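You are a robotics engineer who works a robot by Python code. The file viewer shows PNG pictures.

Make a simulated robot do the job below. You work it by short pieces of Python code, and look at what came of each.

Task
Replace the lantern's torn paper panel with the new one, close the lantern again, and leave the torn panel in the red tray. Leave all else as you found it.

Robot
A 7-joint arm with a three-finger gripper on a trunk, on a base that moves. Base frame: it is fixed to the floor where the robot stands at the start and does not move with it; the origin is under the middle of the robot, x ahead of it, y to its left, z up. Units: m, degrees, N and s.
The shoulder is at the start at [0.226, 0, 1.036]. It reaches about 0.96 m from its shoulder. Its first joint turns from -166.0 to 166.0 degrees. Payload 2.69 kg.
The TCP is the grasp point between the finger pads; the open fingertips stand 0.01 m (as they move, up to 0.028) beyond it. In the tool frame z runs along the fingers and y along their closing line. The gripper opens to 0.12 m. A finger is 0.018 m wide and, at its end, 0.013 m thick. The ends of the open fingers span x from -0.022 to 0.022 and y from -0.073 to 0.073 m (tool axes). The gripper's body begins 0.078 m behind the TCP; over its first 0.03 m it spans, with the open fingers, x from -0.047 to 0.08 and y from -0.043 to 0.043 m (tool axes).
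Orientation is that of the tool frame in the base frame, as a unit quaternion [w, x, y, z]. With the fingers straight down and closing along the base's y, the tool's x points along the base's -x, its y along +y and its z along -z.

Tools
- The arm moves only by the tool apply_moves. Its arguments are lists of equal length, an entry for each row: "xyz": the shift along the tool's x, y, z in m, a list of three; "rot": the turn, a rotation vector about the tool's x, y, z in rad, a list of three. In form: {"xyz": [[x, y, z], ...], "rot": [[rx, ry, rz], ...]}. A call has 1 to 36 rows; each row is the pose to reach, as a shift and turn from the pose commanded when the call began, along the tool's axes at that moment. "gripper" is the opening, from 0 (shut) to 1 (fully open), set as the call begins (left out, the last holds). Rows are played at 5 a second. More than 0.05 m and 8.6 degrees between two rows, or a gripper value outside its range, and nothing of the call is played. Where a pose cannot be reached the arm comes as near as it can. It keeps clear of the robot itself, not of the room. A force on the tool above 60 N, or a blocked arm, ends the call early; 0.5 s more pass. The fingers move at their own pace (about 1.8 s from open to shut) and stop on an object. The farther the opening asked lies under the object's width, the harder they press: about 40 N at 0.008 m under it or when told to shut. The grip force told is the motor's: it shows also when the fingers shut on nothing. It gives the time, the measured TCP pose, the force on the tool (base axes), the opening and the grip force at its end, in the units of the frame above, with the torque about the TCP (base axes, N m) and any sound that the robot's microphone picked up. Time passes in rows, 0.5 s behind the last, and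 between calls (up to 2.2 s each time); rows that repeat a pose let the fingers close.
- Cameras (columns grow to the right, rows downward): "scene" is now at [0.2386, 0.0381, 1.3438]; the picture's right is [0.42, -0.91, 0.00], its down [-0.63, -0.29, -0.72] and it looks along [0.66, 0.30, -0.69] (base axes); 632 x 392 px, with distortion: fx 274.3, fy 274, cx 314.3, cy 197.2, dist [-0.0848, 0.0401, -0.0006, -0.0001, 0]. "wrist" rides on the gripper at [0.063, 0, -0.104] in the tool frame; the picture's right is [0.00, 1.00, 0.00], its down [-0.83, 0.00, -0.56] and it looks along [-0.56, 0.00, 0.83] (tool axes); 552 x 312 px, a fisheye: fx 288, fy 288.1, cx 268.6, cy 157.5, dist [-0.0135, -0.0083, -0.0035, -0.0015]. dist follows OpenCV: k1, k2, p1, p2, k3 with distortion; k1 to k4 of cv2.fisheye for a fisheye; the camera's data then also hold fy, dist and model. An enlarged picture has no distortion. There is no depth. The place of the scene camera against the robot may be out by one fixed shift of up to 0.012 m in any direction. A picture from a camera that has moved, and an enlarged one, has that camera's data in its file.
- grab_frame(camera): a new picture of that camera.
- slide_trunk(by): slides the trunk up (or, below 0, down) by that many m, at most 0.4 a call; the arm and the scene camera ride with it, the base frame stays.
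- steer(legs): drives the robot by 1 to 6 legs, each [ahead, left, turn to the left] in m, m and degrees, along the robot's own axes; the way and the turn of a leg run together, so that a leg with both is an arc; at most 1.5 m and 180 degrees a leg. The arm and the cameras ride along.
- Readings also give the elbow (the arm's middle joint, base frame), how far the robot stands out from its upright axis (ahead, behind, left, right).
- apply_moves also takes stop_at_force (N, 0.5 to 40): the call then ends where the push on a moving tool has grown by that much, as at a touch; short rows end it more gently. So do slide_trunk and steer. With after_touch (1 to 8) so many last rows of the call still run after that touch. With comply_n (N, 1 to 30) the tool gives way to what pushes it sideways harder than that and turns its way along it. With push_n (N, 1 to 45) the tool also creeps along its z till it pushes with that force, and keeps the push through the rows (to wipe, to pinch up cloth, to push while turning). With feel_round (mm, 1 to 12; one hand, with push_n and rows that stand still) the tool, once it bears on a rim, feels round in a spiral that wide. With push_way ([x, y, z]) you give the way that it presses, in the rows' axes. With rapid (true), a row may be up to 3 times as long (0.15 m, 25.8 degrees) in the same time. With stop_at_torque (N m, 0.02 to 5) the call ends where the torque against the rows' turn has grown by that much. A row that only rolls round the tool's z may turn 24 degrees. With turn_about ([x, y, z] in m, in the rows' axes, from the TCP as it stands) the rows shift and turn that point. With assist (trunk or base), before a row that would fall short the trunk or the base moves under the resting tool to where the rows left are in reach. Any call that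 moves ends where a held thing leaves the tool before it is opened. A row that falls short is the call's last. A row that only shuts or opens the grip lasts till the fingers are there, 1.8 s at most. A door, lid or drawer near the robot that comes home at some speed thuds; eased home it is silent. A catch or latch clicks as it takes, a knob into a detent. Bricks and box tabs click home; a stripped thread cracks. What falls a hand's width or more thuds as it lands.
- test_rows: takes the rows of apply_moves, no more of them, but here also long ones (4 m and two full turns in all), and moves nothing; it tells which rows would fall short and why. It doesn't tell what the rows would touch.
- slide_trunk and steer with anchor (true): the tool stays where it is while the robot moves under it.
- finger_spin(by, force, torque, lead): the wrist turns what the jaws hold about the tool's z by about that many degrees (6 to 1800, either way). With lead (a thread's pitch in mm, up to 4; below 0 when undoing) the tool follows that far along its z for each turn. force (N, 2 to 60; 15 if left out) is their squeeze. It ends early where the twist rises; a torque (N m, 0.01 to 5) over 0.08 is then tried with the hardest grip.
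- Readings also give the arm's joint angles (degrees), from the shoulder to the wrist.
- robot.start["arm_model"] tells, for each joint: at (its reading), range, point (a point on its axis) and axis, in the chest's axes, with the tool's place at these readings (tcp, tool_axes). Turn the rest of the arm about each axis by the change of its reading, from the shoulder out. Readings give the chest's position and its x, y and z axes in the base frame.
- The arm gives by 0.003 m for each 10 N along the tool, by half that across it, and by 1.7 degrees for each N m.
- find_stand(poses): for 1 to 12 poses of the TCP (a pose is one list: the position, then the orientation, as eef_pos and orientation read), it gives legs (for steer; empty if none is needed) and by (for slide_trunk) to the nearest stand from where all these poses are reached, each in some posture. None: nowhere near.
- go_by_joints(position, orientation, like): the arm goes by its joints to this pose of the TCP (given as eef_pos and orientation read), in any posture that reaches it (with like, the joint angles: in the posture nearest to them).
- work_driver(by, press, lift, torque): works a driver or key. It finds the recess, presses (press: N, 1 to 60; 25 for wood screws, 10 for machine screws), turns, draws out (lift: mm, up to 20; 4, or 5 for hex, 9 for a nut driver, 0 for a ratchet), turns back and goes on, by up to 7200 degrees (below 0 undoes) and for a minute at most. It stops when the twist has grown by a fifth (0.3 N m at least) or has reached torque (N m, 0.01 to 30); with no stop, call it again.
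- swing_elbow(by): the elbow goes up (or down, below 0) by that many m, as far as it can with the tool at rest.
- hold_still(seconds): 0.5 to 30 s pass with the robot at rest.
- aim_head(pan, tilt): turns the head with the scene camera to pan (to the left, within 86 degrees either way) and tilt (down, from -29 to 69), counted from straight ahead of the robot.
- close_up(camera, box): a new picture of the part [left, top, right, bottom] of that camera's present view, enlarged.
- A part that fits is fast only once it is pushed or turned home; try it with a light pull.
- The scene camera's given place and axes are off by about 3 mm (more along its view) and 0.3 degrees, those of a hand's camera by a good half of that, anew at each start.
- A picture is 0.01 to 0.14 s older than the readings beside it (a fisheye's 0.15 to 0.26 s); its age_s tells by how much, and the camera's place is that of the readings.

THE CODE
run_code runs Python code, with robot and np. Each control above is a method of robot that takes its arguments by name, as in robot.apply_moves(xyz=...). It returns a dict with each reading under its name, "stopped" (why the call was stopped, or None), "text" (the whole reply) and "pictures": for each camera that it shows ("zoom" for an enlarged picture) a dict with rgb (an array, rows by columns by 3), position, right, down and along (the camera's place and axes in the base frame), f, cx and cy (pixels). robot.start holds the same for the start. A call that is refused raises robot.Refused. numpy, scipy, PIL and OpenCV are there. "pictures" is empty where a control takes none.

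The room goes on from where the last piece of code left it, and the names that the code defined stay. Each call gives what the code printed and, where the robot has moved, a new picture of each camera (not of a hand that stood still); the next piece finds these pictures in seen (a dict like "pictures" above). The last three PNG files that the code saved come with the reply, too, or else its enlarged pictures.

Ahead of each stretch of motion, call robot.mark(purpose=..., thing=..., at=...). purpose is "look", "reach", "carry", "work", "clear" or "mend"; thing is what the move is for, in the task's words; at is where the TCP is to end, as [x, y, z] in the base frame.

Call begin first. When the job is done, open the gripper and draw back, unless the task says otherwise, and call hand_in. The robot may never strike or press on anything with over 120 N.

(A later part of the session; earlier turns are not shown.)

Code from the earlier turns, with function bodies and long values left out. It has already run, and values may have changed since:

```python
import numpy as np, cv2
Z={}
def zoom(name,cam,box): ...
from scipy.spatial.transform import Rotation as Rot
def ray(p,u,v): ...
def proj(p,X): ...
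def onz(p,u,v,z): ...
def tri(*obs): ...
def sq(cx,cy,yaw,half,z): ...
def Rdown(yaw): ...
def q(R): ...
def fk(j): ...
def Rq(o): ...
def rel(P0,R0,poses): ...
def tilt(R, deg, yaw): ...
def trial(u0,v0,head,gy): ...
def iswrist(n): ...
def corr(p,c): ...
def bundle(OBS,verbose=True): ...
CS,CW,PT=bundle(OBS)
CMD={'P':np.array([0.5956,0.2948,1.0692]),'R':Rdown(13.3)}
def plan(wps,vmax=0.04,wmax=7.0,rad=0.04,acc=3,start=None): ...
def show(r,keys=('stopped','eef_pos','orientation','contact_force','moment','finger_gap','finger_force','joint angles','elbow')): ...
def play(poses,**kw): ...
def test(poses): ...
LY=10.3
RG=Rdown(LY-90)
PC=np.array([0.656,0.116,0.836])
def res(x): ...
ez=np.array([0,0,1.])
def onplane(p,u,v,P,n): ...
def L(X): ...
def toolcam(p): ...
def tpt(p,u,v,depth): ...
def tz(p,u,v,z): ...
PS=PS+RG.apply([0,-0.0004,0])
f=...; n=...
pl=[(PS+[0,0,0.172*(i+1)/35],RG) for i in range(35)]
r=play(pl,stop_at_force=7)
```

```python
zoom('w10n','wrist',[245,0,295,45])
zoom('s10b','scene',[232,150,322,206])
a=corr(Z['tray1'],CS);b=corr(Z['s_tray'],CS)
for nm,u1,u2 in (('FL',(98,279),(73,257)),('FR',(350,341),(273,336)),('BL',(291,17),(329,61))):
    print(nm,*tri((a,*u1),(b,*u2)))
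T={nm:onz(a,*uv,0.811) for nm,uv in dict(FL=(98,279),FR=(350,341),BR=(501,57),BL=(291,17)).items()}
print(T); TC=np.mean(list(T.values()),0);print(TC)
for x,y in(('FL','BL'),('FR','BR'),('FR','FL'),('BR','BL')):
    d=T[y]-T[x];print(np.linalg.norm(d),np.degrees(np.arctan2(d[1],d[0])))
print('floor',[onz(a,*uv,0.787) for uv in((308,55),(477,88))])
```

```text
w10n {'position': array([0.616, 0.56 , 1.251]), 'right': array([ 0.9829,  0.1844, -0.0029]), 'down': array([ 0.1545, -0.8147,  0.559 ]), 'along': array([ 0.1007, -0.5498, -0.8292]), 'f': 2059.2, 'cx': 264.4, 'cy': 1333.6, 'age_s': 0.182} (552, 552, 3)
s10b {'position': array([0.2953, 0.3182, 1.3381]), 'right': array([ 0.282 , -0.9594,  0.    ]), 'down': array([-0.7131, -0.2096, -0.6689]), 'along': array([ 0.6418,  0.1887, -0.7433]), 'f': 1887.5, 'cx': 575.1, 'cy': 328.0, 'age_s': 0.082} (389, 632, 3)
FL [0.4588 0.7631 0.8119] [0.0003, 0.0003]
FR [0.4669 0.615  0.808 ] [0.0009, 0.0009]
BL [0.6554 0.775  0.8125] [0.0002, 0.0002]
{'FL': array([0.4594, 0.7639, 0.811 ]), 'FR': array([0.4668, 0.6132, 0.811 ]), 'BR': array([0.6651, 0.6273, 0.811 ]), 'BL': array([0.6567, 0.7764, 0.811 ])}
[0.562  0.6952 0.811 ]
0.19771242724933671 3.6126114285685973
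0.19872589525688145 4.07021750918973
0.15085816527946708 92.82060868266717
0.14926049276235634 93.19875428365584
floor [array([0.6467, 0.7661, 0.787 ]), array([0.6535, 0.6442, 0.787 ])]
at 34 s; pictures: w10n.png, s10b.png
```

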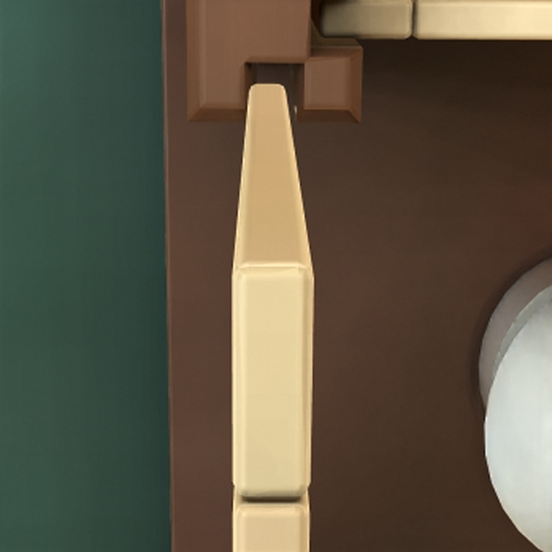

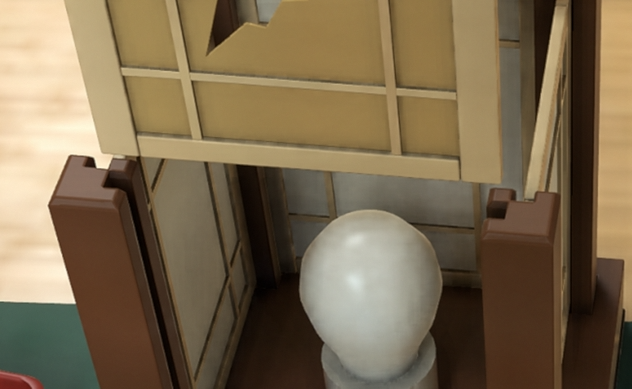

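```python
CH=np.array([0.1829,0.2863,1.0364]); CHR=Rot.from_euler('z',13.28,degrees=True)
def fkw(j):
    t,R,pts=fk(j); return CH+CHR.apply(t), CHR*Rot.from_matrix(R), CH+CHR.apply(pts)
def err(j,P,R):
    t,Rr,_=fkw(j); return np.r_[P-t,(R*Rr.inv()).as_rotvec()]
def ik(j,P,R,W=np.ones(7)):
    j=np.array(j,float)
    for it in range(20):
        e=err(j,P,R)
        if np.abs(e).max()<1e-5:break
        J=np.stack([(e-err(j+np.eye(7)[i]*0.01,P,R))/np.radians(0.01) for i in range(7)],1)
        Wi=np.diag(1/W); dq=Wi@J.T@np.linalg.solve(J@Wi@J.T+1e-8*np.eye(6),e)
        j+=np.degrees(dq)
    return j
def sim(j,poses,**k):
    out=[]
    for P,R in poses: j=ik(j,P,R,**k); out.append(j)
    return out
# replay earlier moves
def chk(j0,st,wps,jend,rad=0.04):
    js=sim(j0,plan(wps,start=st,rad=rad)); print(np.round(js[-1],1),'real',jend,fkw(js[-1])[2][3])
chk([80.2,105.2,-51.9,121.3,-54.9,111.9,-126.7],(np.array([0.5956,0.2948,1.0692]),Rdown(13.3)),[([0.6874,0.5047,1.062],RG)],[44.1,115.7,-71.5,99.1,-60.8,102.5,-24.4])
chk([44.1,115.0,-72.1,99.8,-61.6,101.8,-24.3],(np.array([0.6874,0.5055,1.053]),RG),[([0.675,0.31,1.06],RG),([PC[0],PC[1],0.96],RG),([PC[0],PC[1],0.852],RG)],[100.5,94.2,-84.8,119.3,-83.7,92.6,-67.9])
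chk([49.2,111.9,-74.9,118.0,-63.6,92.4,-14.8],(PS,RG),[(PS+[0,0,0.172],RG)],[45.2,120.4,-60.0,98.2,-52.9,110.9,-18.5])
TY=3.5; ta=np.array([np.cos(np.radians(TY)),np.sin(np.radians(TY)),0]); tb=np.array([-ta[1],ta[0],0]); TC0=np.array([0.562,0.6952,0])
def RT(th): return tilt(Rdown(TY-90),th,TY)
def pose_pt(Rr,tool_pt,a,z,b=0): return (TC0+a*ta+b*tb+z*ez-Rr.apply(tool_pt),Rr)
BOT=np.array([-0.0046,0,0.160])
wp=[(CMD['P']+[-0.03,0.07,0.01],tilt(RG,5,LY)),pose_pt(RT(45),BOT,0.07,0.93),pose_pt(RT(60),BOT,0.078,0.83),pose_pt(RT(60),BOT,0.078,0.792),pose_pt(RT(48),[-0.0046,-0.015,0.018],-0.068,0.822)]
pl=plan(wp); js=sim(r['joint angles'],pl)
for (P,R),j in zip(pl,js): print(P,np.round(j),'elbow',fkw(j)[2][3],'wrist',fkw(j)[2][5])
test(pl)
```

```text
[ 48.8 135.8 -86.3  98.9 -44.2  86.2 -37. ] real [44.1, 115.7, -71.5, 99.1, -60.8, 102.5, -24.4] [0.5036 0.1932 1.2962]
[ 98.7  83.4 -78.  119.1 -90.  103.6 -67.2] real [100.5, 94.2, -84.8, 119.3, -83.7, 92.6, -67.9] [ 0.3436 -0.0453  1.0025]
[ 46.9 123.1 -61.7  98.2 -51.  108.3 -20.6] real [45.2, 120.4, -60.0, 98.2, -52.9, 110.9, -18.5] [0.5409 0.1732 1.2471]
[0.625  0.5038 1.1469] [ 44. 121. -60.  98. -53. 110. -18.] elbow [0.5527 0.1802 1.2362] wrist [0.6232 0.5035 1.3823]
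[0.6172 0.5219 1.1495] [ 42. 122. -60.  98. -53. 109. -16.] elbow [0.553  0.1927 1.2434] wrist [0.6102 0.5207 1.3848]
[0.6038 0.5522 1.1513] [ 39. 125. -61.  99. -54. 107. -13.] elbow [0.5518 0.2136 1.2554] wrist [0.5857 0.5491 1.386 ]
[0.5868 0.5851 1.1397] [ 36. 128. -63. 103. -57. 102.  -7.] elbow [0.546  0.2321 1.2694] wrist [0.5437 0.5792 1.371 ]
[0.5729 0.6083 1.1206] [ 34. 131. -65. 108. -61.  97.  -1.] elbow [0.5378 0.2457 1.2824] wrist [0.5024 0.6002 1.3451]
[0.5593 0.6305 1.1012] [ 31. 134. -68. 113. -66.  92.   7.] elbow [0.5267 0.2655 1.2975] wrist [0.4624 0.6209 1.3155]
[0.5457 0.6528 1.0818] [ 26. 139. -73. 117. -70.  89.  15.] elbow [0.5115 0.2929 1.3141] wrist [0.4238 0.6424 1.2829]
[0.5321 0.675  1.0621] [ 18. 143. -80. 119. -74.  86.  23.] elbow [0.4918 0.328  1.3292] wrist [0.387  0.6643 1.2471]
[0.5197 0.6924 1.0335] [  6. 147. -91. 122. -80.  85.  33.] elbow [0.4735 0.3692 1.3363] wrist [0.3533 0.6818 1.1997]
[0.5123 0.6968 0.9948] [  -5.  145. -102.  125.  -86.   86.   43.] elbow [0.4699 0.4068 1.3286] wrist [0.3312 0.6857 1.1447]
[0.5072 0.6965 0.9553] [ -14.  141. -111.  128.  -92.   89.   52.] elbow [0.4742 0.4451 1.3099] wrist [0.315  0.6847 1.0906]
[0.5026 0.6962 0.9156] [ -22.  136. -119.  129.  -98.   93.   60.] elbow [0.4791 0.4853 1.282 ] wrist [0.3015 0.6839 1.0374]
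[0.4999 0.696  0.8759] [ -25.  130. -124.  128. -101.   94.   65.] elbow [0.488  0.5099 1.2542] wrist [0.2996 0.6838 0.9991]
[0.4947 0.6957 0.8562] [ -23.  129. -122.  128. -101.   90.   64.] elbow [0.4995 0.5046 1.2477] wrist [0.3079 0.6843 0.999 ]
[0.4916 0.6955 0.8478] [ -21.  128. -121.  128. -100.   87.   62.] elbow [0.5061 0.4992 1.2456] wrist [0.3138 0.6846 1.0017]
[0.4905 0.6954 0.8452] [ -20.  128. -121.  128.  -99.   86.   62.] elbow [0.5083 0.4973 1.2449] wrist [0.3159 0.6848 1.0027]
16 every row is in reach
at 34 s; pictures: scene, wrist
```

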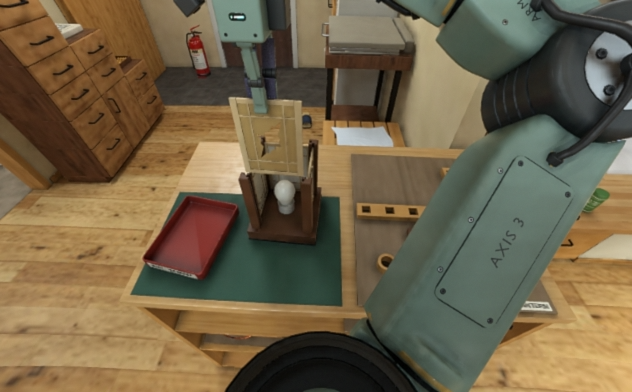

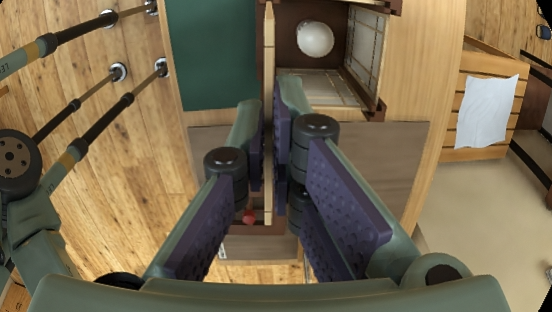

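```python
def clear_lantern(pl,pts):
    m=1
    for P,R in pl:
        for t in pts:
            X=L(P+R.apply(t)); d=np.array([max(abs(X[0])-0.071,0),max(abs(X[1])-0.071,0),max(X[2]-0.977,0)]); m=min(m,np.linalg.norm(d))
    return m
ppts=[[x,0,z] for x in np.linspace(-0.06,0.051,6) for z in (0.01,0.085,0.16)]
wp=[(CMD['P']+[-0.035,0.075,0.015],tilt(RG,5,LY)),pose_pt(RT(42),BOT,0.065,0.96),pose_pt(RT(58),BOT,0.076,0.85),pose_pt(RT(60),BOT,0.077,0.815)]
pl=plan(wp,vmax=0.035,wmax=6); pl.append(pl[-1])
print(clear_lantern(plan(wp,vmax=0.008,wmax=2),ppts)); test(pl)
robot.mark(purpose='carry',thing="torn paper panel",at=list(pose_pt(RT(60),BOT,0.077,0.79)[0]))
r=play(pl)
zoom('s11','scene',[110,150,270,290])
```

```text
0.0025886812024785953
18 every row is in reach
time_s: 37.7
eef_pos: [0.5003, 0.6973, 0.8947]
orientation: [0.344, 0.593, 0.631, 0.363]
contact_force: [0.0, -0.5, -0.9]
moment: [-0.02, 0.02, 0.01]
finger_gap: 0.0039
finger_force: 37.7
joint angles: [-15.7, 117.4, -109.2, 128.7, -109.1, 111.0, 59.2]
elbow: [0.5461, 0.4965, 1.191]
joints allow a turn about the tool's z of: [110.0, -230.0]
trunk travel left (down, up): [-0.614, -0.001]
robot x, y, heading: [0.0572, 0.2579, 13.2]
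stands out: [0.61, 0.306, 0.43, 0.306]
chest position: [0.1828, 0.2862, 1.0362]
chest axes: [[0.9732, 0.2298, 0.0001], [-0.2298, 0.9732, 0.0], [-0.0001, 0.0, 1.0]]
head pan, tilt: [3.1, 48.0]
cmd [0.5003 0.696  0.895 ] meas-cmd mm [ 0.   1.3 -0.3] deg [-0.21 -0.03 -0.06]
s11 {'position': array([0.2953, 0.3182, 1.3378]), 'right': array([ 0.282 , -0.9594,  0.    ]), 'down': array([-0.7131, -0.2096, -0.6689]), 'along': array([ 0.6418,  0.1886, -0.7433]), 'f': 732.0, 'cx': 659.3, 'cy': 130.5, 'age_s': 0.089} (389, 632, 3)
at 38 s; pictures: scene, wrist, s11.png
```

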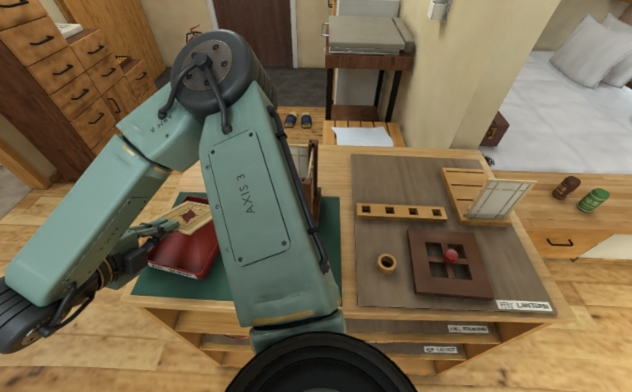

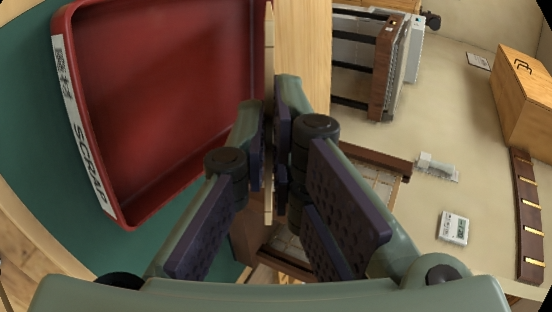

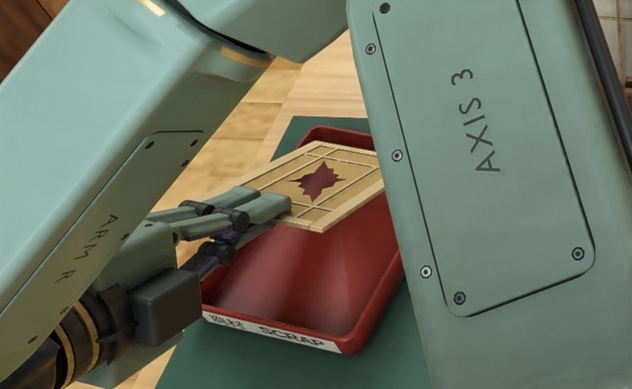

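```python
zoom('w11n','wrist',[245,0,295,45])
zoom('s11new','scene',[438,164,542,230])
zoom('s11cap','scene',[400,220,504,305])
down=plan([pose_pt(RT(60),BOT,0.077,0.7905)],vmax=0.008,acc=1.5)
rest=plan([pose_pt(RT(48),[-0.0046,-0.015,0.018],-0.069,0.822),pose_pt(RT(46),[-0.0046,-0.015,0.018],-0.095,0.85)],vmax=0.012,wmax=3,acc=2,rad=0.008,start=down[-1])
test(down+rest)
```

```text
w11n {'position': array([0.4067, 0.7544, 0.9467]), 'right': array([0.4997, 0.0389, 0.8654]), 'down': array([-0.4272, -0.858 ,  0.2852]), 'along': array([ 0.7535, -0.5122, -0.4121]), 'f': 2059.2, 'cx': 264.4, 'cy': 1333.6, 'age_s': 0.19} (552, 552, 3)
s11new {'position': array([0.2953, 0.3182, 1.3378]), 'right': array([ 0.282 , -0.9594,  0.    ]), 'down': array([-0.7131, -0.2096, -0.6689]), 'along': array([ 0.6418,  0.1886, -0.7433]), 'f': 1549.1, 'cx': -710.2, 'cy': 195.1, 'age_s': 0.089} (389, 632, 3)
s11cap {'position': array([0.2953, 0.3182, 1.3378]), 'right': array([ 0.282 , -0.9594,  0.    ]), 'down': array([-0.7131, -0.2096, -0.6689]), 'along': array([ 0.6418,  0.1886, -0.7433]), 'f': 1194.5, 'cx': -302.6, 'cy': -100.6, 'age_s': 0.089} (389, 632, 3)
14 every row is in reach
at 38 s; pictures: scene, wrist, w11n.png, s11new.png, s11cap.png
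```

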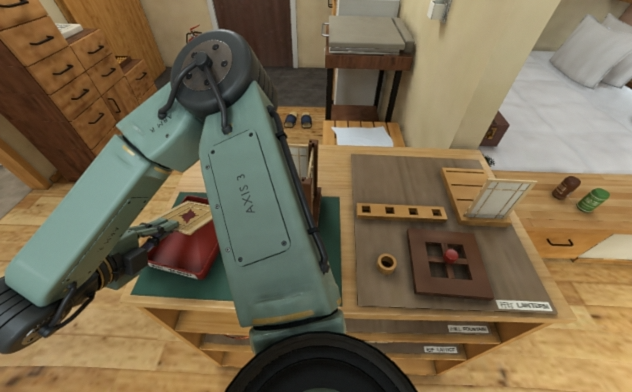

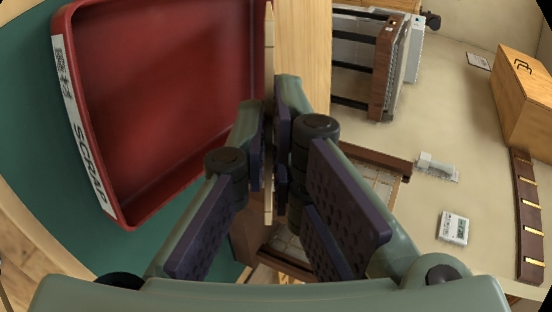

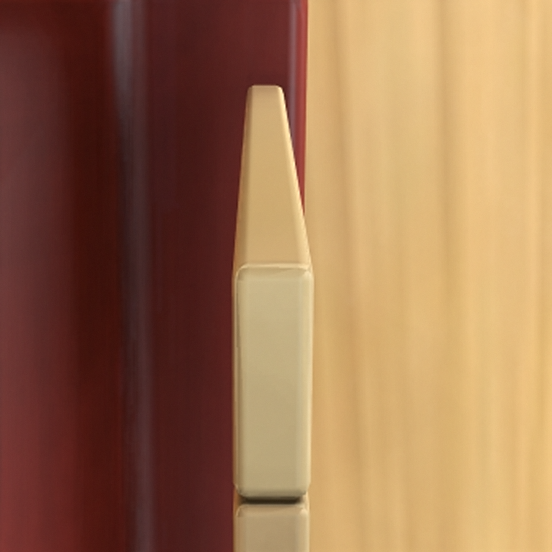

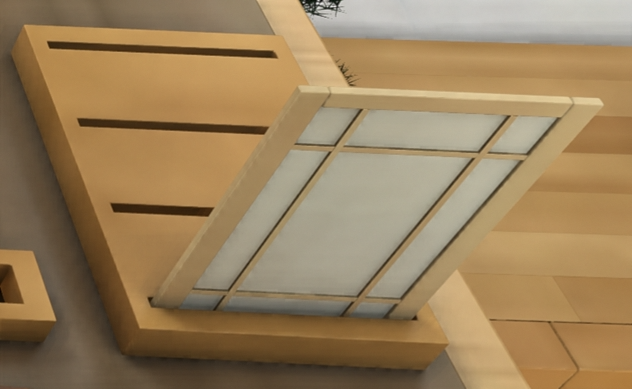

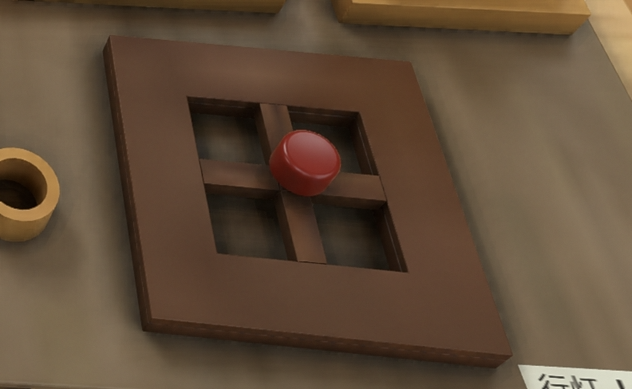

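```python
r=play(plan([pose_pt(RT(60),BOT,0.077,0.7895)],vmax=0.005,acc=1),stop_at_force=2.5)
rest=plan([pose_pt(RT(48),[-0.0046,-0.015,0.018],-0.069,0.822),pose_pt(RT(45),[-0.0046,-0.015,0.018],-0.10,0.858)],vmax=0.012,wmax=3,acc=2,rad=0.006)
t=test(rest)
if 'every row' in t:
    robot.mark(purpose='clear',thing="torn paper panel",at=list(rest[-1][0]))
    r=play(rest,gripper=0.25)
zoom('s12','scene',[110,150,270,290])
```

```text
time_s: 39.4
eef_pos: [0.4995, 0.6936, 0.8682]
orientation: [0.342, 0.594, 0.631, 0.362]
contact_force: [0.8, 0.1, 0.0]
moment: [0.02, 0.04, 0.03]
finger_gap: 0.0039
finger_force: 37.7
joint angles: [-17.1, 114.7, -112.6, 128.7, -111.5, 110.8, 61.7]
elbow: [0.55, 0.5064, 1.1765]
joints allow a turn about the tool's z of: [110.0, -230.0]
trunk travel left (down, up): [-0.614, -0.001]
robot x, y, heading: [0.0572, 0.2579, 13.2]
stands out: [0.614, 0.306, 0.427, 0.306]
chest position: [0.1829, 0.2863, 1.0362]
chest axes: [[0.9732, 0.2298, 0.0], [-0.2298, 0.9732, 0.0], [0.0001, 0.0, 1.0]]
head pan, tilt: [3.1, 48.0]
cmd [0.5003 0.696  0.8695] meas-cmd mm [-0.8 -2.4 -1.3] deg [-0.1   0.23 -0.09]
10 every row is in reach
time_s: 41.7
eef_pos: [0.4603, 0.6935, 0.8799]
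orientation: [0.265, 0.632, 0.673, 0.279]
contact_force: [-0.5, -0.3, -0.1]
moment: [0.01, 0.0, -0.01]
finger_gap: 0.0303
finger_force: 0.0
joint angles: [-12.2, 114.3, -100.8, 129.1, -100.9, 105.5, 57.6]
elbow: [0.5657, 0.4825, 1.1781]
joints allow a turn about the tool's z of: [110.0, -230.0]
trunk travel left (down, up): [-0.614, -0.001]
robot x, y, heading: [0.0572, 0.2579, 13.2]
stands out: [0.621, 0.306, 0.433, 0.306]
chest position: [0.1829, 0.2863, 1.0362]
chest axes: [[0.9732, 0.2298, 0.0], [-0.2298, 0.9732, 0.0], [0.0, 0.0, 1.0]]
head pan, tilt: [3.1, 48.0]
cmd [0.4598 0.6936 0.8813] meas-cmd mm [ 0.5 -0.1 -1.4] deg [-0.22 -0.27  0.  ]
s12 {'position': array([0.2953, 0.3183, 1.3378]), 'right': array([ 0.282 , -0.9594,  0.    ]), 'down': array([-0.7132, -0.2097, -0.6689]), 'along': array([ 0.6418,  0.1886, -0.7433]), 'f': 732.0, 'cx': 659.3, 'cy': 130.5, 'age_s': 0.08} (389, 632, 3)
at 42 s; pictures: scene, wrist, s12.png
```

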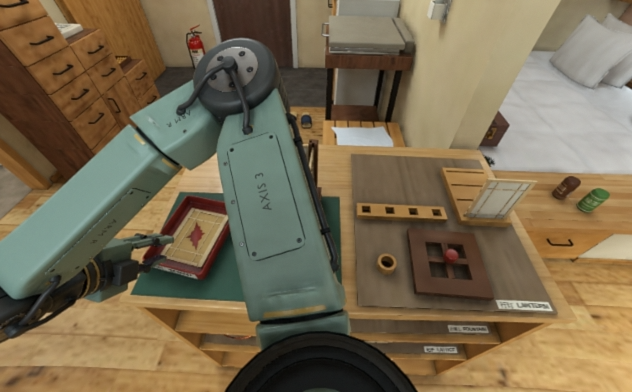

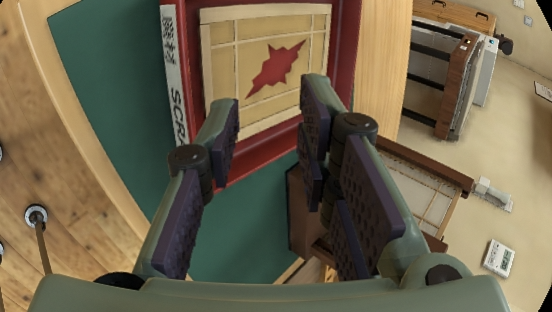

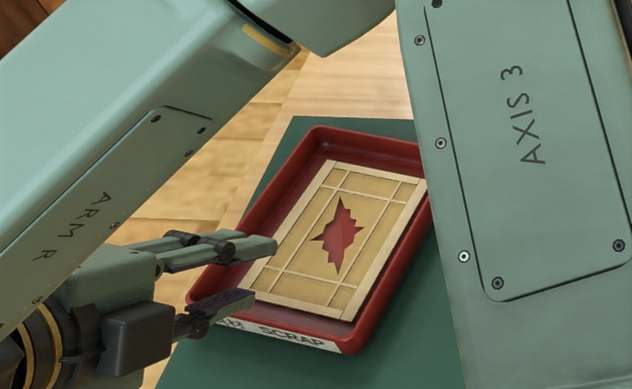

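```python
a=corr(Z['s11new'],CS)
NY=13.3; nu=np.array([np.cos(np.radians(NY)),np.sin(np.radians(NY)),0]); nv=np.array([-nu[1],nu[0],0])
tl=onz(a,296,92,0.9365); tr=onz(a,603,105,0.9365); print(tl,tr,np.linalg.norm(tl-tr),np.degrees(np.arctan2(*(tl-tr)[[1,0]])))
NP=(tl+tr)/2+0.002*nu; print(NP)
RN=Rdown(NY-90)
PA=NP+0.0046*nv; PA[2]=0.99
gpts=[[x,y,0.028] for x in(-0.022,0.022) for y in(-0.03,0.03)]+[[x,y,z] for x in(-0.047,0.09) for y in(-0.045,0.045) for z in(-0.078,-0.13)]
wp=[([0.50,0.66,1.05],RT(22)),([0.60,0.42,1.09],Rdown(LY-90)),([PA[0]-0.02,PA[1]+0.04,1.03],RN),(PA,RN)]
c=clear_lantern(plan(wp,vmax=0.008,wmax=2,rad=[0.1,0.1,0.04]),gpts); print(c)
pl=plan(wp,rad=[0.1,0.1,0.04],vmax=0.042); pl+= [pl[-1]]
t=test(pl)
if c>0.03 and 'every row' in t:
    robot.mark(purpose='reach',thing="new paper panel",at=[PA[0],PA[1],0.9465])
    r=play(pl)
    zoom('w13','wrist',[190,0,350,230])
```

```text
[0.7932 0.0736 0.9365] [ 0.8184 -0.0346  0.9365] 0.11118378347726131 103.12172238788862
[0.8077 0.02   0.9365]
0.07455133573379709
25 every row is in reach
time_s: 46.9
eef_pos: [0.8062, 0.0219, 0.9888]
orientation: [-0.002, 0.619, 0.785, -0.002]
contact_force: [0.1, 0.0, -0.1]
moment: [0.0, 0.01, -0.03]
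finger_gap: 0.0303
finger_force: 0.0
joint angles: [78.4, 104.4, -80.1, 70.4, -79.5, 104.1, -95.7]
elbow: [0.4572, 0.0096, 1.1334]
joints allow a turn about the tool's z of: [220.0, -70.0]
trunk travel left (down, up): [-0.614, -0.001]
robot x, y, heading: [0.0571, 0.2579, 13.2]
stands out: [0.714, 0.306, 0.306, 0.448]
chest position: [0.1828, 0.2869, 1.0356]
chest axes: [[0.9732, 0.2298, 0.0], [-0.2298, 0.9732, 0.0], [0.0, 0.0, 1.0]]
head pan, tilt: [3.1, 48.0]
cmd [0.8067 0.0244 0.99  ] meas-cmd mm [-0.5 -2.5 -1.2] deg [-0.04  0.32  0.19]
w13 {'position': array([0.7928, 0.0837, 1.0933]), 'right': array([ 0.9722,  0.234 , -0.0029]), 'down': array([ 0.1961, -0.8076,  0.5562]), 'along': array([ 0.1278, -0.5413, -0.8311]), 'f': 614.4, 'cx': 272.1, 'cy': 389.1, 'age_s': 0.201} (552, 552, 3)
at 47 s; pictures: scene, wrist, w13.png
```

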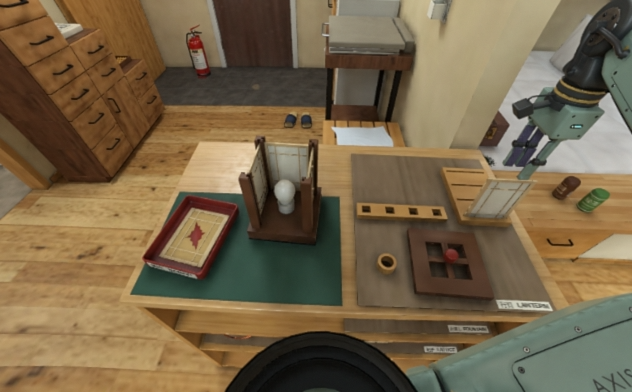

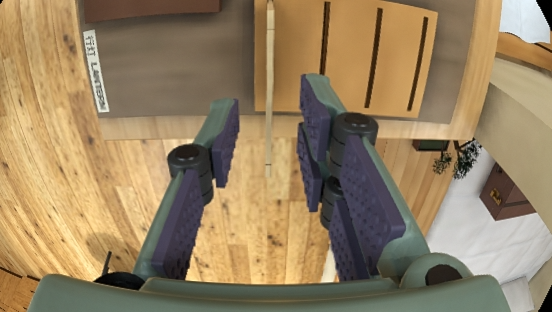

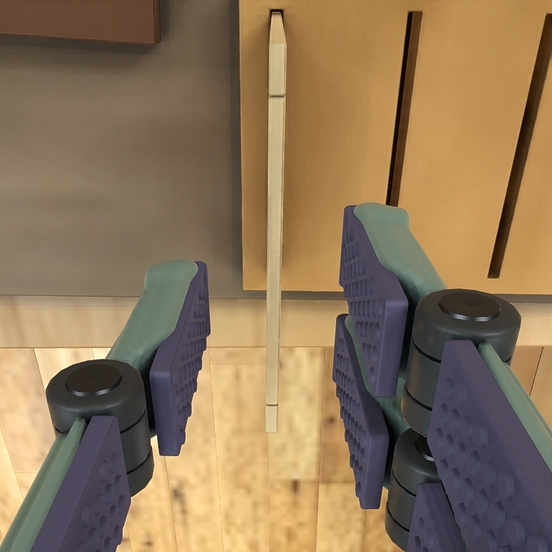

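```python
zoom('w13n','wrist',[245,0,295,50])
zoom('w13f','wrist',[245,140,295,190])
zoom('s13_front','scene',[230,165,335,248])
```

```text
w13n {'position': array([0.7928, 0.0837, 1.0933]), 'right': array([ 0.9722,  0.234 , -0.0029]), 'down': array([ 0.1961, -0.8076,  0.5562]), 'along': array([ 0.1278, -0.5413, -0.8311]), 'f': 2059.2, 'cx': 264.4, 'cy': 1312.7, 'age_s': 0.201} (552, 552, 3)
w13f {'position': array([0.7928, 0.0837, 1.0933]), 'right': array([ 0.9722,  0.234 , -0.0029]), 'down': array([ 0.1961, -0.8076,  0.5562]), 'along': array([ 0.1278, -0.5413, -0.8311]), 'f': 2059.2, 'cx': 265.8, 'cy': 221.5, 'age_s': 0.201} (552, 552, 3)
s13_front {'position': array([0.2953, 0.3182, 1.3371]), 'right': array([ 0.282 , -0.9594,  0.    ]), 'down': array([-0.7131, -0.2096, -0.669 ]), 'along': array([ 0.6418,  0.1887, -0.7433]), 'f': 1273.0, 'cx': 465.4, 'cy': 150.7, 'age_s': 0.067} (389, 632, 3)
at 47 s; pictures: w13n.png, w13f.png, s13_front.png
```

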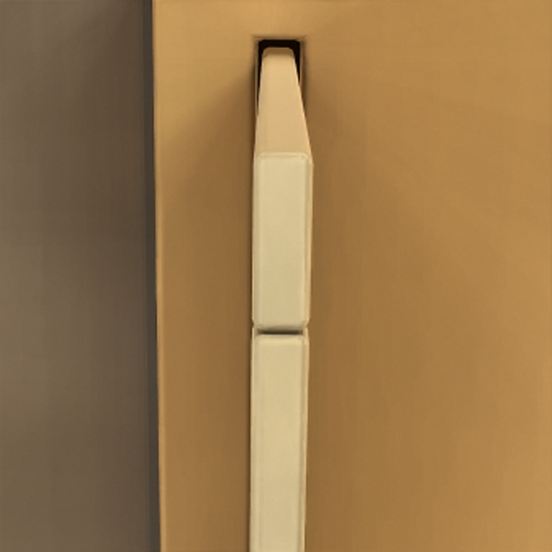

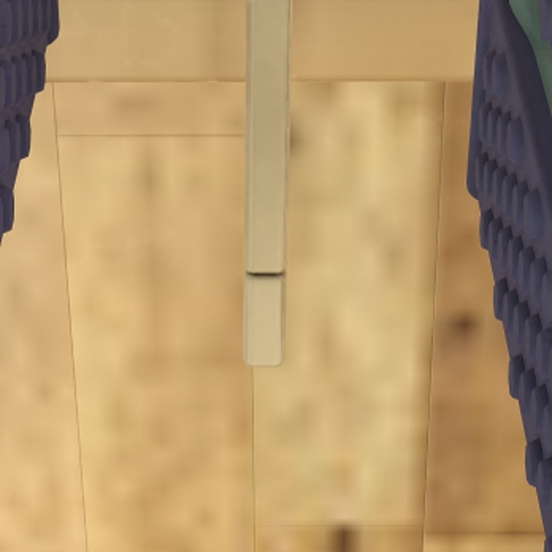

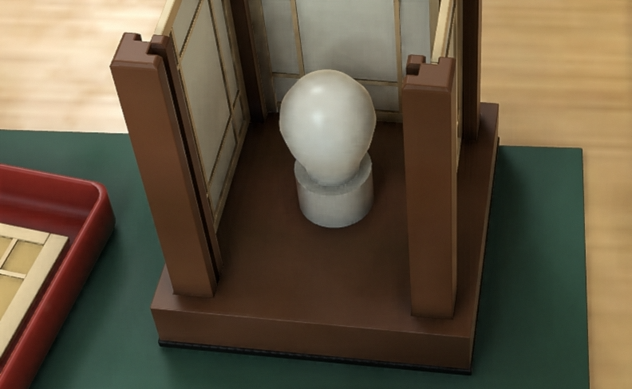

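```python
for z in (0.051,0.052,0.053,0.054,0.055):
    a2=tz(Z['w13n'],280.5,332,z); b2=tz(Z['w13f'],265.5,273,z); a=tz(Z['w13n'],284,153,z); b=tz(Z['w13f'],263.5,366,z); print(z,(a2+b2)/2,a2-b2,(a+b)/2,a-b)
print(tz(Z['w13n'],280,47,0.183))
# old panel in hand
for z in (0.009,0.010): print('old',tz(Z['w10n'],273,266,z),tz(Z['w10n'],270.5,500,z),tz(Z['w10n'],267,85,z+0.15),tz(Z['w10n'],273,121,0.172))
def shift(a,b,box):
    x0,y0,x1,y1=box; g=lambda p:cv2.cvtColor(np.asarray(p['rgb']),cv2.COLOR_RGB2GRAY).astype(np.float32)[y0:y1,x0:x1]
    w=np.eye(2,3,dtype=np.float32); cc,w=cv2.findTransformECC(g(a),g(b),w,cv2.MOTION_TRANSLATION); return np.round(w[:,2],2),round(cc,3)
print(shift(Z['s6_front'],Z['s13_front'],(100,20,160,90)),shift(Z['s6_front'],Z['s13_front'],(410,45,470,120)),shift(Z['s6_front'],Z['s13_front'],(440,310,490,385)),shift(Z['s6_front'],Z['s13_front'],(550,130,610,180)))
```

```text
0.051 [-0.0031  0.0005  0.051 ] [0.0868 0.0011 0.    ] [-0.0031  0.0005  0.051 ] [0.1083 0.0015 0.    ]
0.052 [-0.0035  0.0005  0.052 ] [0.0873 0.0011 0.    ] [-0.0035  0.0005  0.052 ] [0.109  0.0015 0.    ]
0.053 [-0.0039  0.0005  0.053 ] [0.0879 0.0011 0.    ] [-0.0039  0.0005  0.053 ] [0.1097 0.0015 0.    ]
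0.054 [-0.0043  0.0005  0.054 ] [ 0.0884  0.0012 -0.    ] [-0.0044  0.0005  0.054 ] [0.1104 0.0015 0.    ]
0.055 [-0.0048  0.0006  0.055 ] [0.089  0.0012 0.    ] [-0.0048  0.0005  0.055 ] [0.1111 0.0015 0.    ]
[0.0519 0.0019 0.183 ]
old [0.0504 0.0004 0.009 ] [0.0395 0.0003 0.009 ] [0.0512 0.0003 0.159 ] [0.0471 0.001  0.172 ]
old [0.0502 0.0004 0.01  ] [0.0393 0.0003 0.01  ] [0.0512 0.0003 0.16  ] [0.0471 0.001  0.172 ]
(array([ 0.17, -0.82], dtype=float32), 0.999) (array([-0.2 , -0.32], dtype=float32), 0.967) (array([-0.08, -0.56], dtype=float32), 0.985) (array([-0.02, -0.4 ], dtype=float32), 0.974)
at 47 s; pictures: none, as the robot has not moved
```

```python
RN2=Rdown(12.85-90)
PN=CMD['P']+RN.apply([0.0004,0.0006,0.0445]); print(PN)
r=play(plan([(PN,RN2)],vmax=0.018,acc=2),gripper=0.18)
r=play([(PN,RN2)]*3,gripper=0.0)
zoom('w14n','wrist',[245,0,295,45])
zoom('w14f','wrist',[235,200,305,260])
zoom('s14','scene',[455,150,555,230])
```

```text
[0.8072 0.025  0.9455]
time_s: 48.3
eef_pos: [0.8069, 0.023, 0.9449]
orientation: [-0.001, 0.623, 0.782, -0.002]
contact_force: [-0.4, 0.6, -0.9]
moment: [0.0, 0.0, -0.01]
finger_gap: 0.0219
finger_force: 0.0
joint angles: [79.6, 101.0, -82.2, 74.0, -81.5, 100.6, -93.7]
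elbow: [0.4564, -0.003, 1.1085]
joints allow a turn about the tool's z of: [270.0, -70.0]
trunk travel left (down, up): [-0.614, -0.001]
robot x, y, heading: [0.0572, 0.2579, 13.2]
stands out: [0.716, 0.306, 0.306, 0.447]
chest position: [0.1829, 0.2869, 1.0356]
chest axes: [[0.9732, 0.2298, 0.0], [-0.2298, 0.9732, 0.0001], [0.0001, -0.0001, 1.0]]
head pan, tilt: [3.1, 48.0]
cmd [0.8072 0.025  0.9455] meas-cmd mm [-0.3 -2.  -0.6] deg [-0.11  0.23  0.06]
time_s: 49.6
eef_pos: [0.8069, 0.023, 0.9449]
orientation: [-0.001, 0.623, 0.782, -0.002]
contact_force: [0.1, -0.2, 0.0]
mean force: [0.11, 0.05, 0.23]
moment: [0.01, -0.02, 0.0]
finger_gap: 0.004
finger_force: 37.6
joint angles: [79.6, 101.0, -82.2, 74.0, -81.5, 100.6, -93.7]
elbow: [0.4564, -0.003, 1.1085]
joints allow a turn about the tool's z of: [270.0, -70.0]
trunk travel left (down, up): [-0.614, -0.001]
robot x, y, heading: [0.0572, 0.2579, 13.2]
stands out: [0.716, 0.306, 0.306, 0.447]
chest position: [0.1829, 0.287, 1.0356]
chest axes: [[0.9732, 0.2298, 0.0], [-0.2298, 0.9732, 0.0], [0.0, 0.0, 1.0]]
head pan, tilt: [3.1, 48.0]
cmd [0.8072 0.025  0.9455] meas-cmd mm [-0.3 -2.  -0.6] deg [-0.11  0.23  0.06]
w14n {'position': array([0.7939, 0.0845, 1.049 ]), 'right': array([ 0.9734,  0.2288, -0.0039]), 'down': array([ 0.1922, -0.8085,  0.5562]), 'along': array([ 0.1241, -0.5422, -0.831 ]), 'f': 2059.2, 'cx': 264.4, 'cy': 1333.6, 'age_s': 0.195} (552, 552, 3)
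w14f {'position': array([0.7939, 0.0845, 1.049 ]), 'right': array([ 0.9734,  0.2288, -0.0039]), 'down': array([ 0.1922, -0.8085,  0.5562]), 'along': array([ 0.1241, -0.5422, -0.831 ]), 'f': 2059.2, 'cx': 265.3, 'cy': -263.4, 'age_s': 0.195} (552, 552, 3)
s14 {'position': array([0.2953, 0.3182, 1.3371]), 'right': array([ 0.282 , -0.9594,  0.    ]), 'down': array([-0.7132, -0.2097, -0.6689]), 'along': array([ 0.6417,  0.1887, -0.7434]), 'f': 1276.8, 'cx': -604.3, 'cy': 229.0, 'age_s': 0.094} (389, 632, 3)
at 50 s; pictures: scene, wrist, w14n.png, w14f.png, s14.png
```

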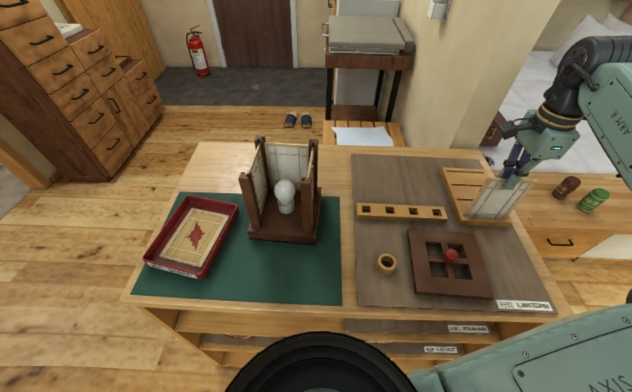

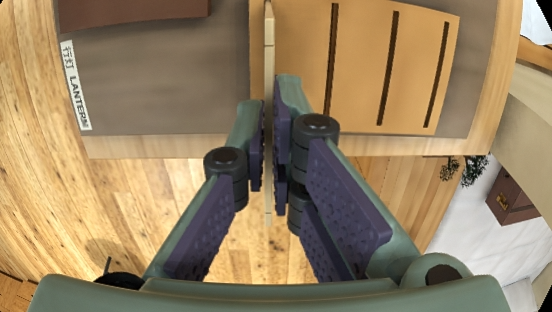

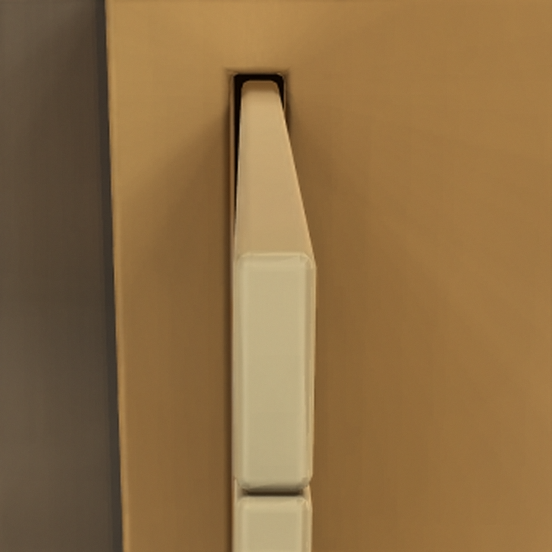

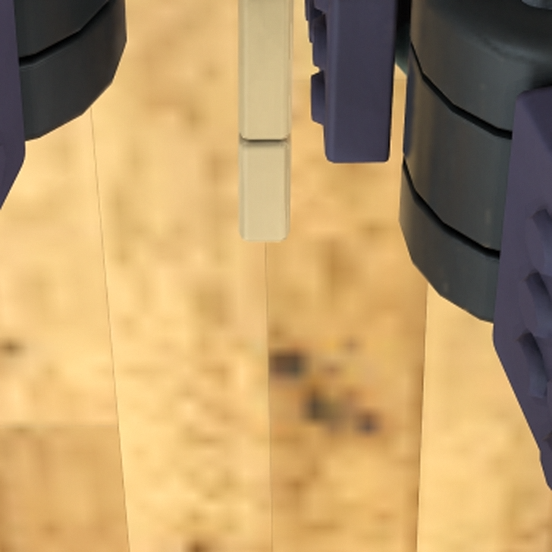

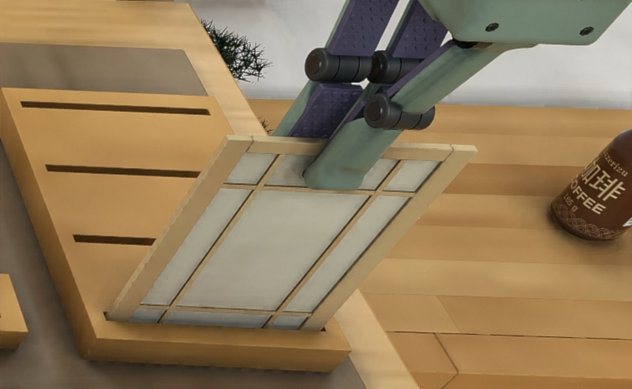

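```python
PH=PS+[0,0,0.170]
wp=[(PN+[0,0,0.09],RN2),([0.665,0.31,1.175],RG),(PH+[0,0,0.025],RG),(PH,RG)]
c=clear_lantern(plan(wp,vmax=0.006,wmax=2,rad=[0.05,0.08,0.018]),ppts); print(c)
pl=plan(wp,rad=[0.05,0.08,0.018],vmax=0.032,acc=5); pl+=[pl[-1]]
print(np.array([p for p,_ in pl])[[0,1,2,3,4,-6,-5,-4,-3,-2]])
t=test(pl)
if c>0.005 and 'every row' in t:
    robot.mark(purpose='carry',thing="new paper panel",at=list(PS))
    r=play(pl)
    zoom('w15n','wrist',[245,0,295,45])
    zoom('s15b','scene',[232,150,322,206])
    zoom('w15','wrist',[200,0,340,200])
```

```text
0.006999999999999895
[[0.8072 0.025  0.9487]
 [0.8072 0.025  0.9582]
 [0.8072 0.025  0.974 ]
 [0.8069 0.0255 0.9962]
 [0.8033 0.0327 1.0233]
 [0.6339 0.4661 1.17  ]
 [0.6296 0.4877 1.1682]
 [0.6277 0.4972 1.1566]
 [0.6276 0.4977 1.1472]
 [0.6276 0.4977 1.144 ]]
26 would fall short: row 14, 15, 16, 17 (row 14: the arm would meet the robot's body; short by 0.007 m and 0.0 degrees; another posture of the arm reaches the last pose; with assist the robot looks for a place from which the rows are in reach)
at 50 s; pictures: scene, wrist
```

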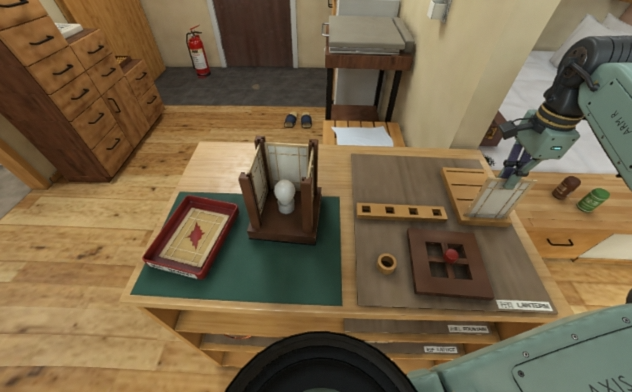

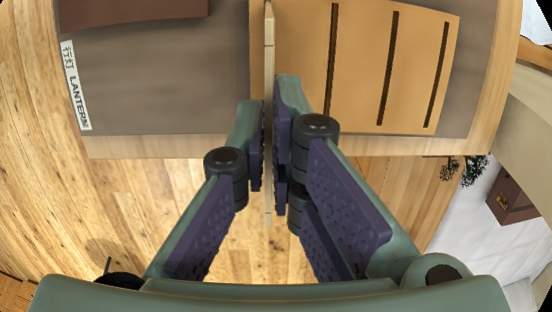

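```python
for mid in ([0.70,0.33,1.165],[0.72,0.34,1.165],[0.74,0.35,1.165],[0.76,0.36,1.165]):
    wp=[(PN+[0,0,0.085],RN2),(mid,RG),(PH+[0,0,0.024],RG),(PH,RG)]
    c=clear_lantern(plan(wp,vmax=0.006,wmax=2,rad=[0.05,0.06,0.018]),ppts); print(mid,c)
    pl=plan(wp,rad=[0.05,0.06,0.018],vmax=0.032,acc=5); pl+=[pl[-1]]
    t=test(pl)
    if 'every row' in t: break
if c>0.005 and 'every row' in t:
    robot.mark(purpose='carry',thing="new paper panel",at=list(PS))
    r=play(pl)
    zoom('w15n','wrist',[245,0,295,45])
    zoom('s15b','scene',[232,150,322,206])
    zoom('w15','wrist',[200,0,340,200])
```

```text
[0.7, 0.33, 1.165] 0.006999999999999895
26 every row is in reach
time_s: 55.0
eef_pos: [0.6282, 0.4977, 1.1424]
orientation: [0.001, 0.642, 0.767, 0.001]
contact_force: [-0.7, -0.3, -0.2]
moment: [-0.01, 0.04, 0.02]
finger_gap: 0.004
finger_force: 37.8
joint angles: [45.2, 119.8, -60.0, 98.8, -53.5, 110.6, -18.2]
elbow: [0.5532, 0.1736, 1.2324]
joints allow a turn about the tool's z of: [190.0, -150.0]
trunk travel left (down, up): [-0.614, -0.001]
robot x, y, heading: [0.0572, 0.2579, 13.2]
stands out: [0.655, 0.306, 0.306, 0.306]
chest position: [0.1829, 0.2869, 1.0357]
chest axes: [[0.9732, 0.2298, -0.0001], [-0.2298, 0.9732, 0.0001], [0.0001, -0.0001, 1.0]]
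head pan, tilt: [3.1, 48.0]
cmd [0.6276 0.4977 1.144 ] meas-cmd mm [ 0.6  0.  -1.6] deg [ 0.01 -0.16 -0.16]
w15n {'position': array([0.6179, 0.5593, 1.2475]), 'right': array([0.9834, 0.1815, 0.0007]), 'down': array([ 0.1507, -0.8186,  0.5543]), 'along': array([ 0.1012, -0.5449, -0.8323]), 'f': 2059.2, 'cx': 264.4, 'cy': 1333.6, 'age_s': 0.199} (552, 552, 3)
s15b {'position': array([0.2954, 0.3181, 1.3373]), 'right': array([ 0.282 , -0.9594, -0.0001]), 'down': array([-0.7132, -0.2096, -0.6689]), 'along': array([ 0.6417,  0.1887, -0.7434]), 'f': 1887.5, 'cx': 575.1, 'cy': 328.0, 'age_s': 0.098} (389, 632, 3)
w15 {'position': array([0.6179, 0.5593, 1.2475]), 'right': array([0.9834, 0.1815, 0.0007]), 'down': array([ 0.1507, -0.8186,  0.5543]), 'along': array([ 0.1012, -0.5449, -0.8323]), 'f': 707.1, 'cx': 271.6, 'cy': 444.3, 'age_s': 0.199} (552, 552, 3)
at 55 s; pictures: scene, wrist, w15n.png, s15b.png, w15.png
```

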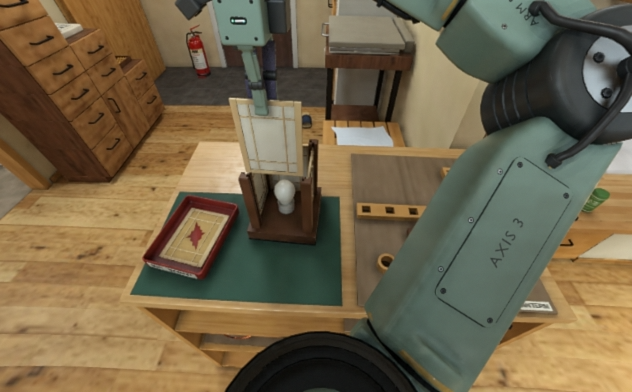

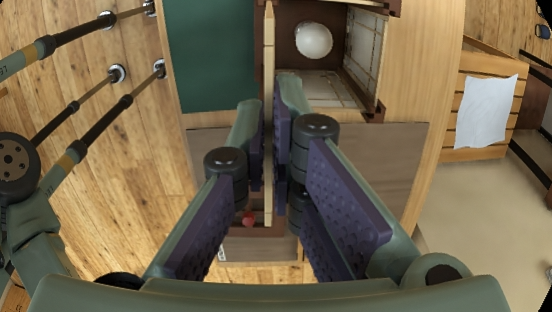

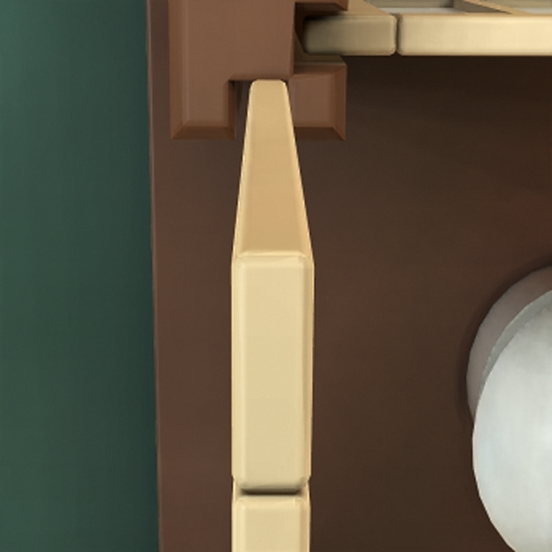

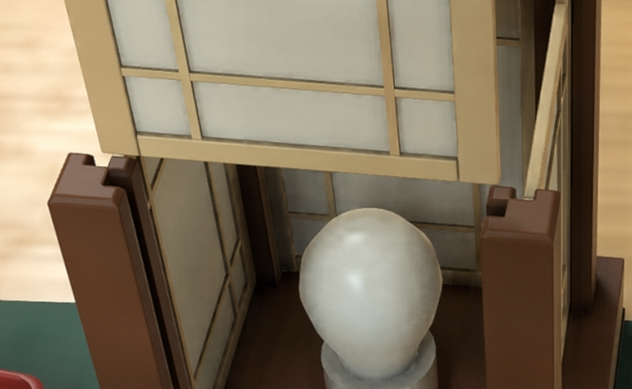

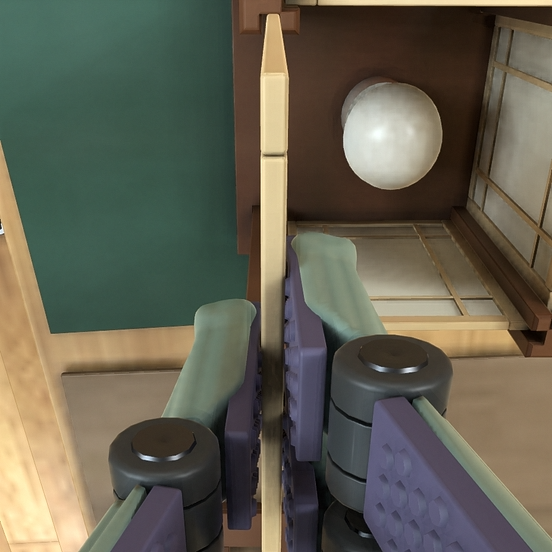

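```python
P1=CMD['P']+RG.apply([-0.0011,-0.0010,0.005])
r=play([((CMD['P']+P1)/2,RG),(P1,RG),(P1,RG)],stop_at_force=3)
zoom('w16n','wrist',[245,0,295,45])
zoom('s16b','scene',[232,150,322,206])
zoom('w16f','wrist',[240,70,300,130])
```

```text
time_s: 55.8
eef_pos: [0.627, 0.4962, 1.1384]
orientation: [0.001, 0.642, 0.767, 0.001]
contact_force: [-0.3, 0.6, -0.9]
moment: [0.0, 0.0, -0.01]
finger_gap: 0.004
finger_force: 37.6
joint angles: [45.6, 119.5, -59.9, 99.7, -53.5, 110.2, -17.9]
elbow: [0.5547, 0.1739, 1.2274]
joints allow a turn about the tool's z of: [190.0, -150.0]
trunk travel left (down, up): [-0.614, -0.001]
robot x, y, heading: [0.0572, 0.2579, 13.2]
stands out: [0.653, 0.306, 0.306, 0.306]
chest position: [0.1829, 0.287, 1.0357]
chest axes: [[0.9732, 0.2298, 0.0], [-0.2298, 0.9732, 0.0], [0.0, 0.0, 1.0]]
head pan, tilt: [3.1, 48.0]
cmd [0.6268 0.4964 1.139 ] meas-cmd mm [ 0.2 -0.2 -0.6] deg [ 0.01 -0.16 -0.16]
w16n {'position': array([0.615 , 0.5579, 1.2429]), 'right': array([0.9836, 0.18  , 0.0014]), 'down': array([ 0.1489, -0.818 ,  0.5556]), 'along': array([ 0.1012, -0.5463, -0.8315]), 'f': 2059.2, 'cx': 264.4, 'cy': 1333.6, 'age_s': 0.18} (552, 552, 3)
s16b {'position': array([0.2953, 0.3183, 1.3373]), 'right': array([ 0.2821, -0.9594,  0.    ]), 'down': array([-0.7132, -0.2097, -0.6689]), 'along': array([ 0.6418,  0.1886, -0.7433]), 'f': 1887.5, 'cx': 575.1, 'cy': 328.0, 'age_s': 0.079} (389, 632, 3)
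w16f {'position': array([0.615 , 0.5579, 1.2429]), 'right': array([0.9836, 0.18  , 0.0014]), 'down': array([ 0.1489, -0.818 ,  0.5556]), 'along': array([ 0.1012, -0.5463, -0.8315]), 'f': 2059.2, 'cx': 265.3, 'cy': 698.8, 'age_s': 0.18} (552, 552, 3)
at 56 s; pictures: scene, wrist, w16n.png, s16b.png, w16f.png
```

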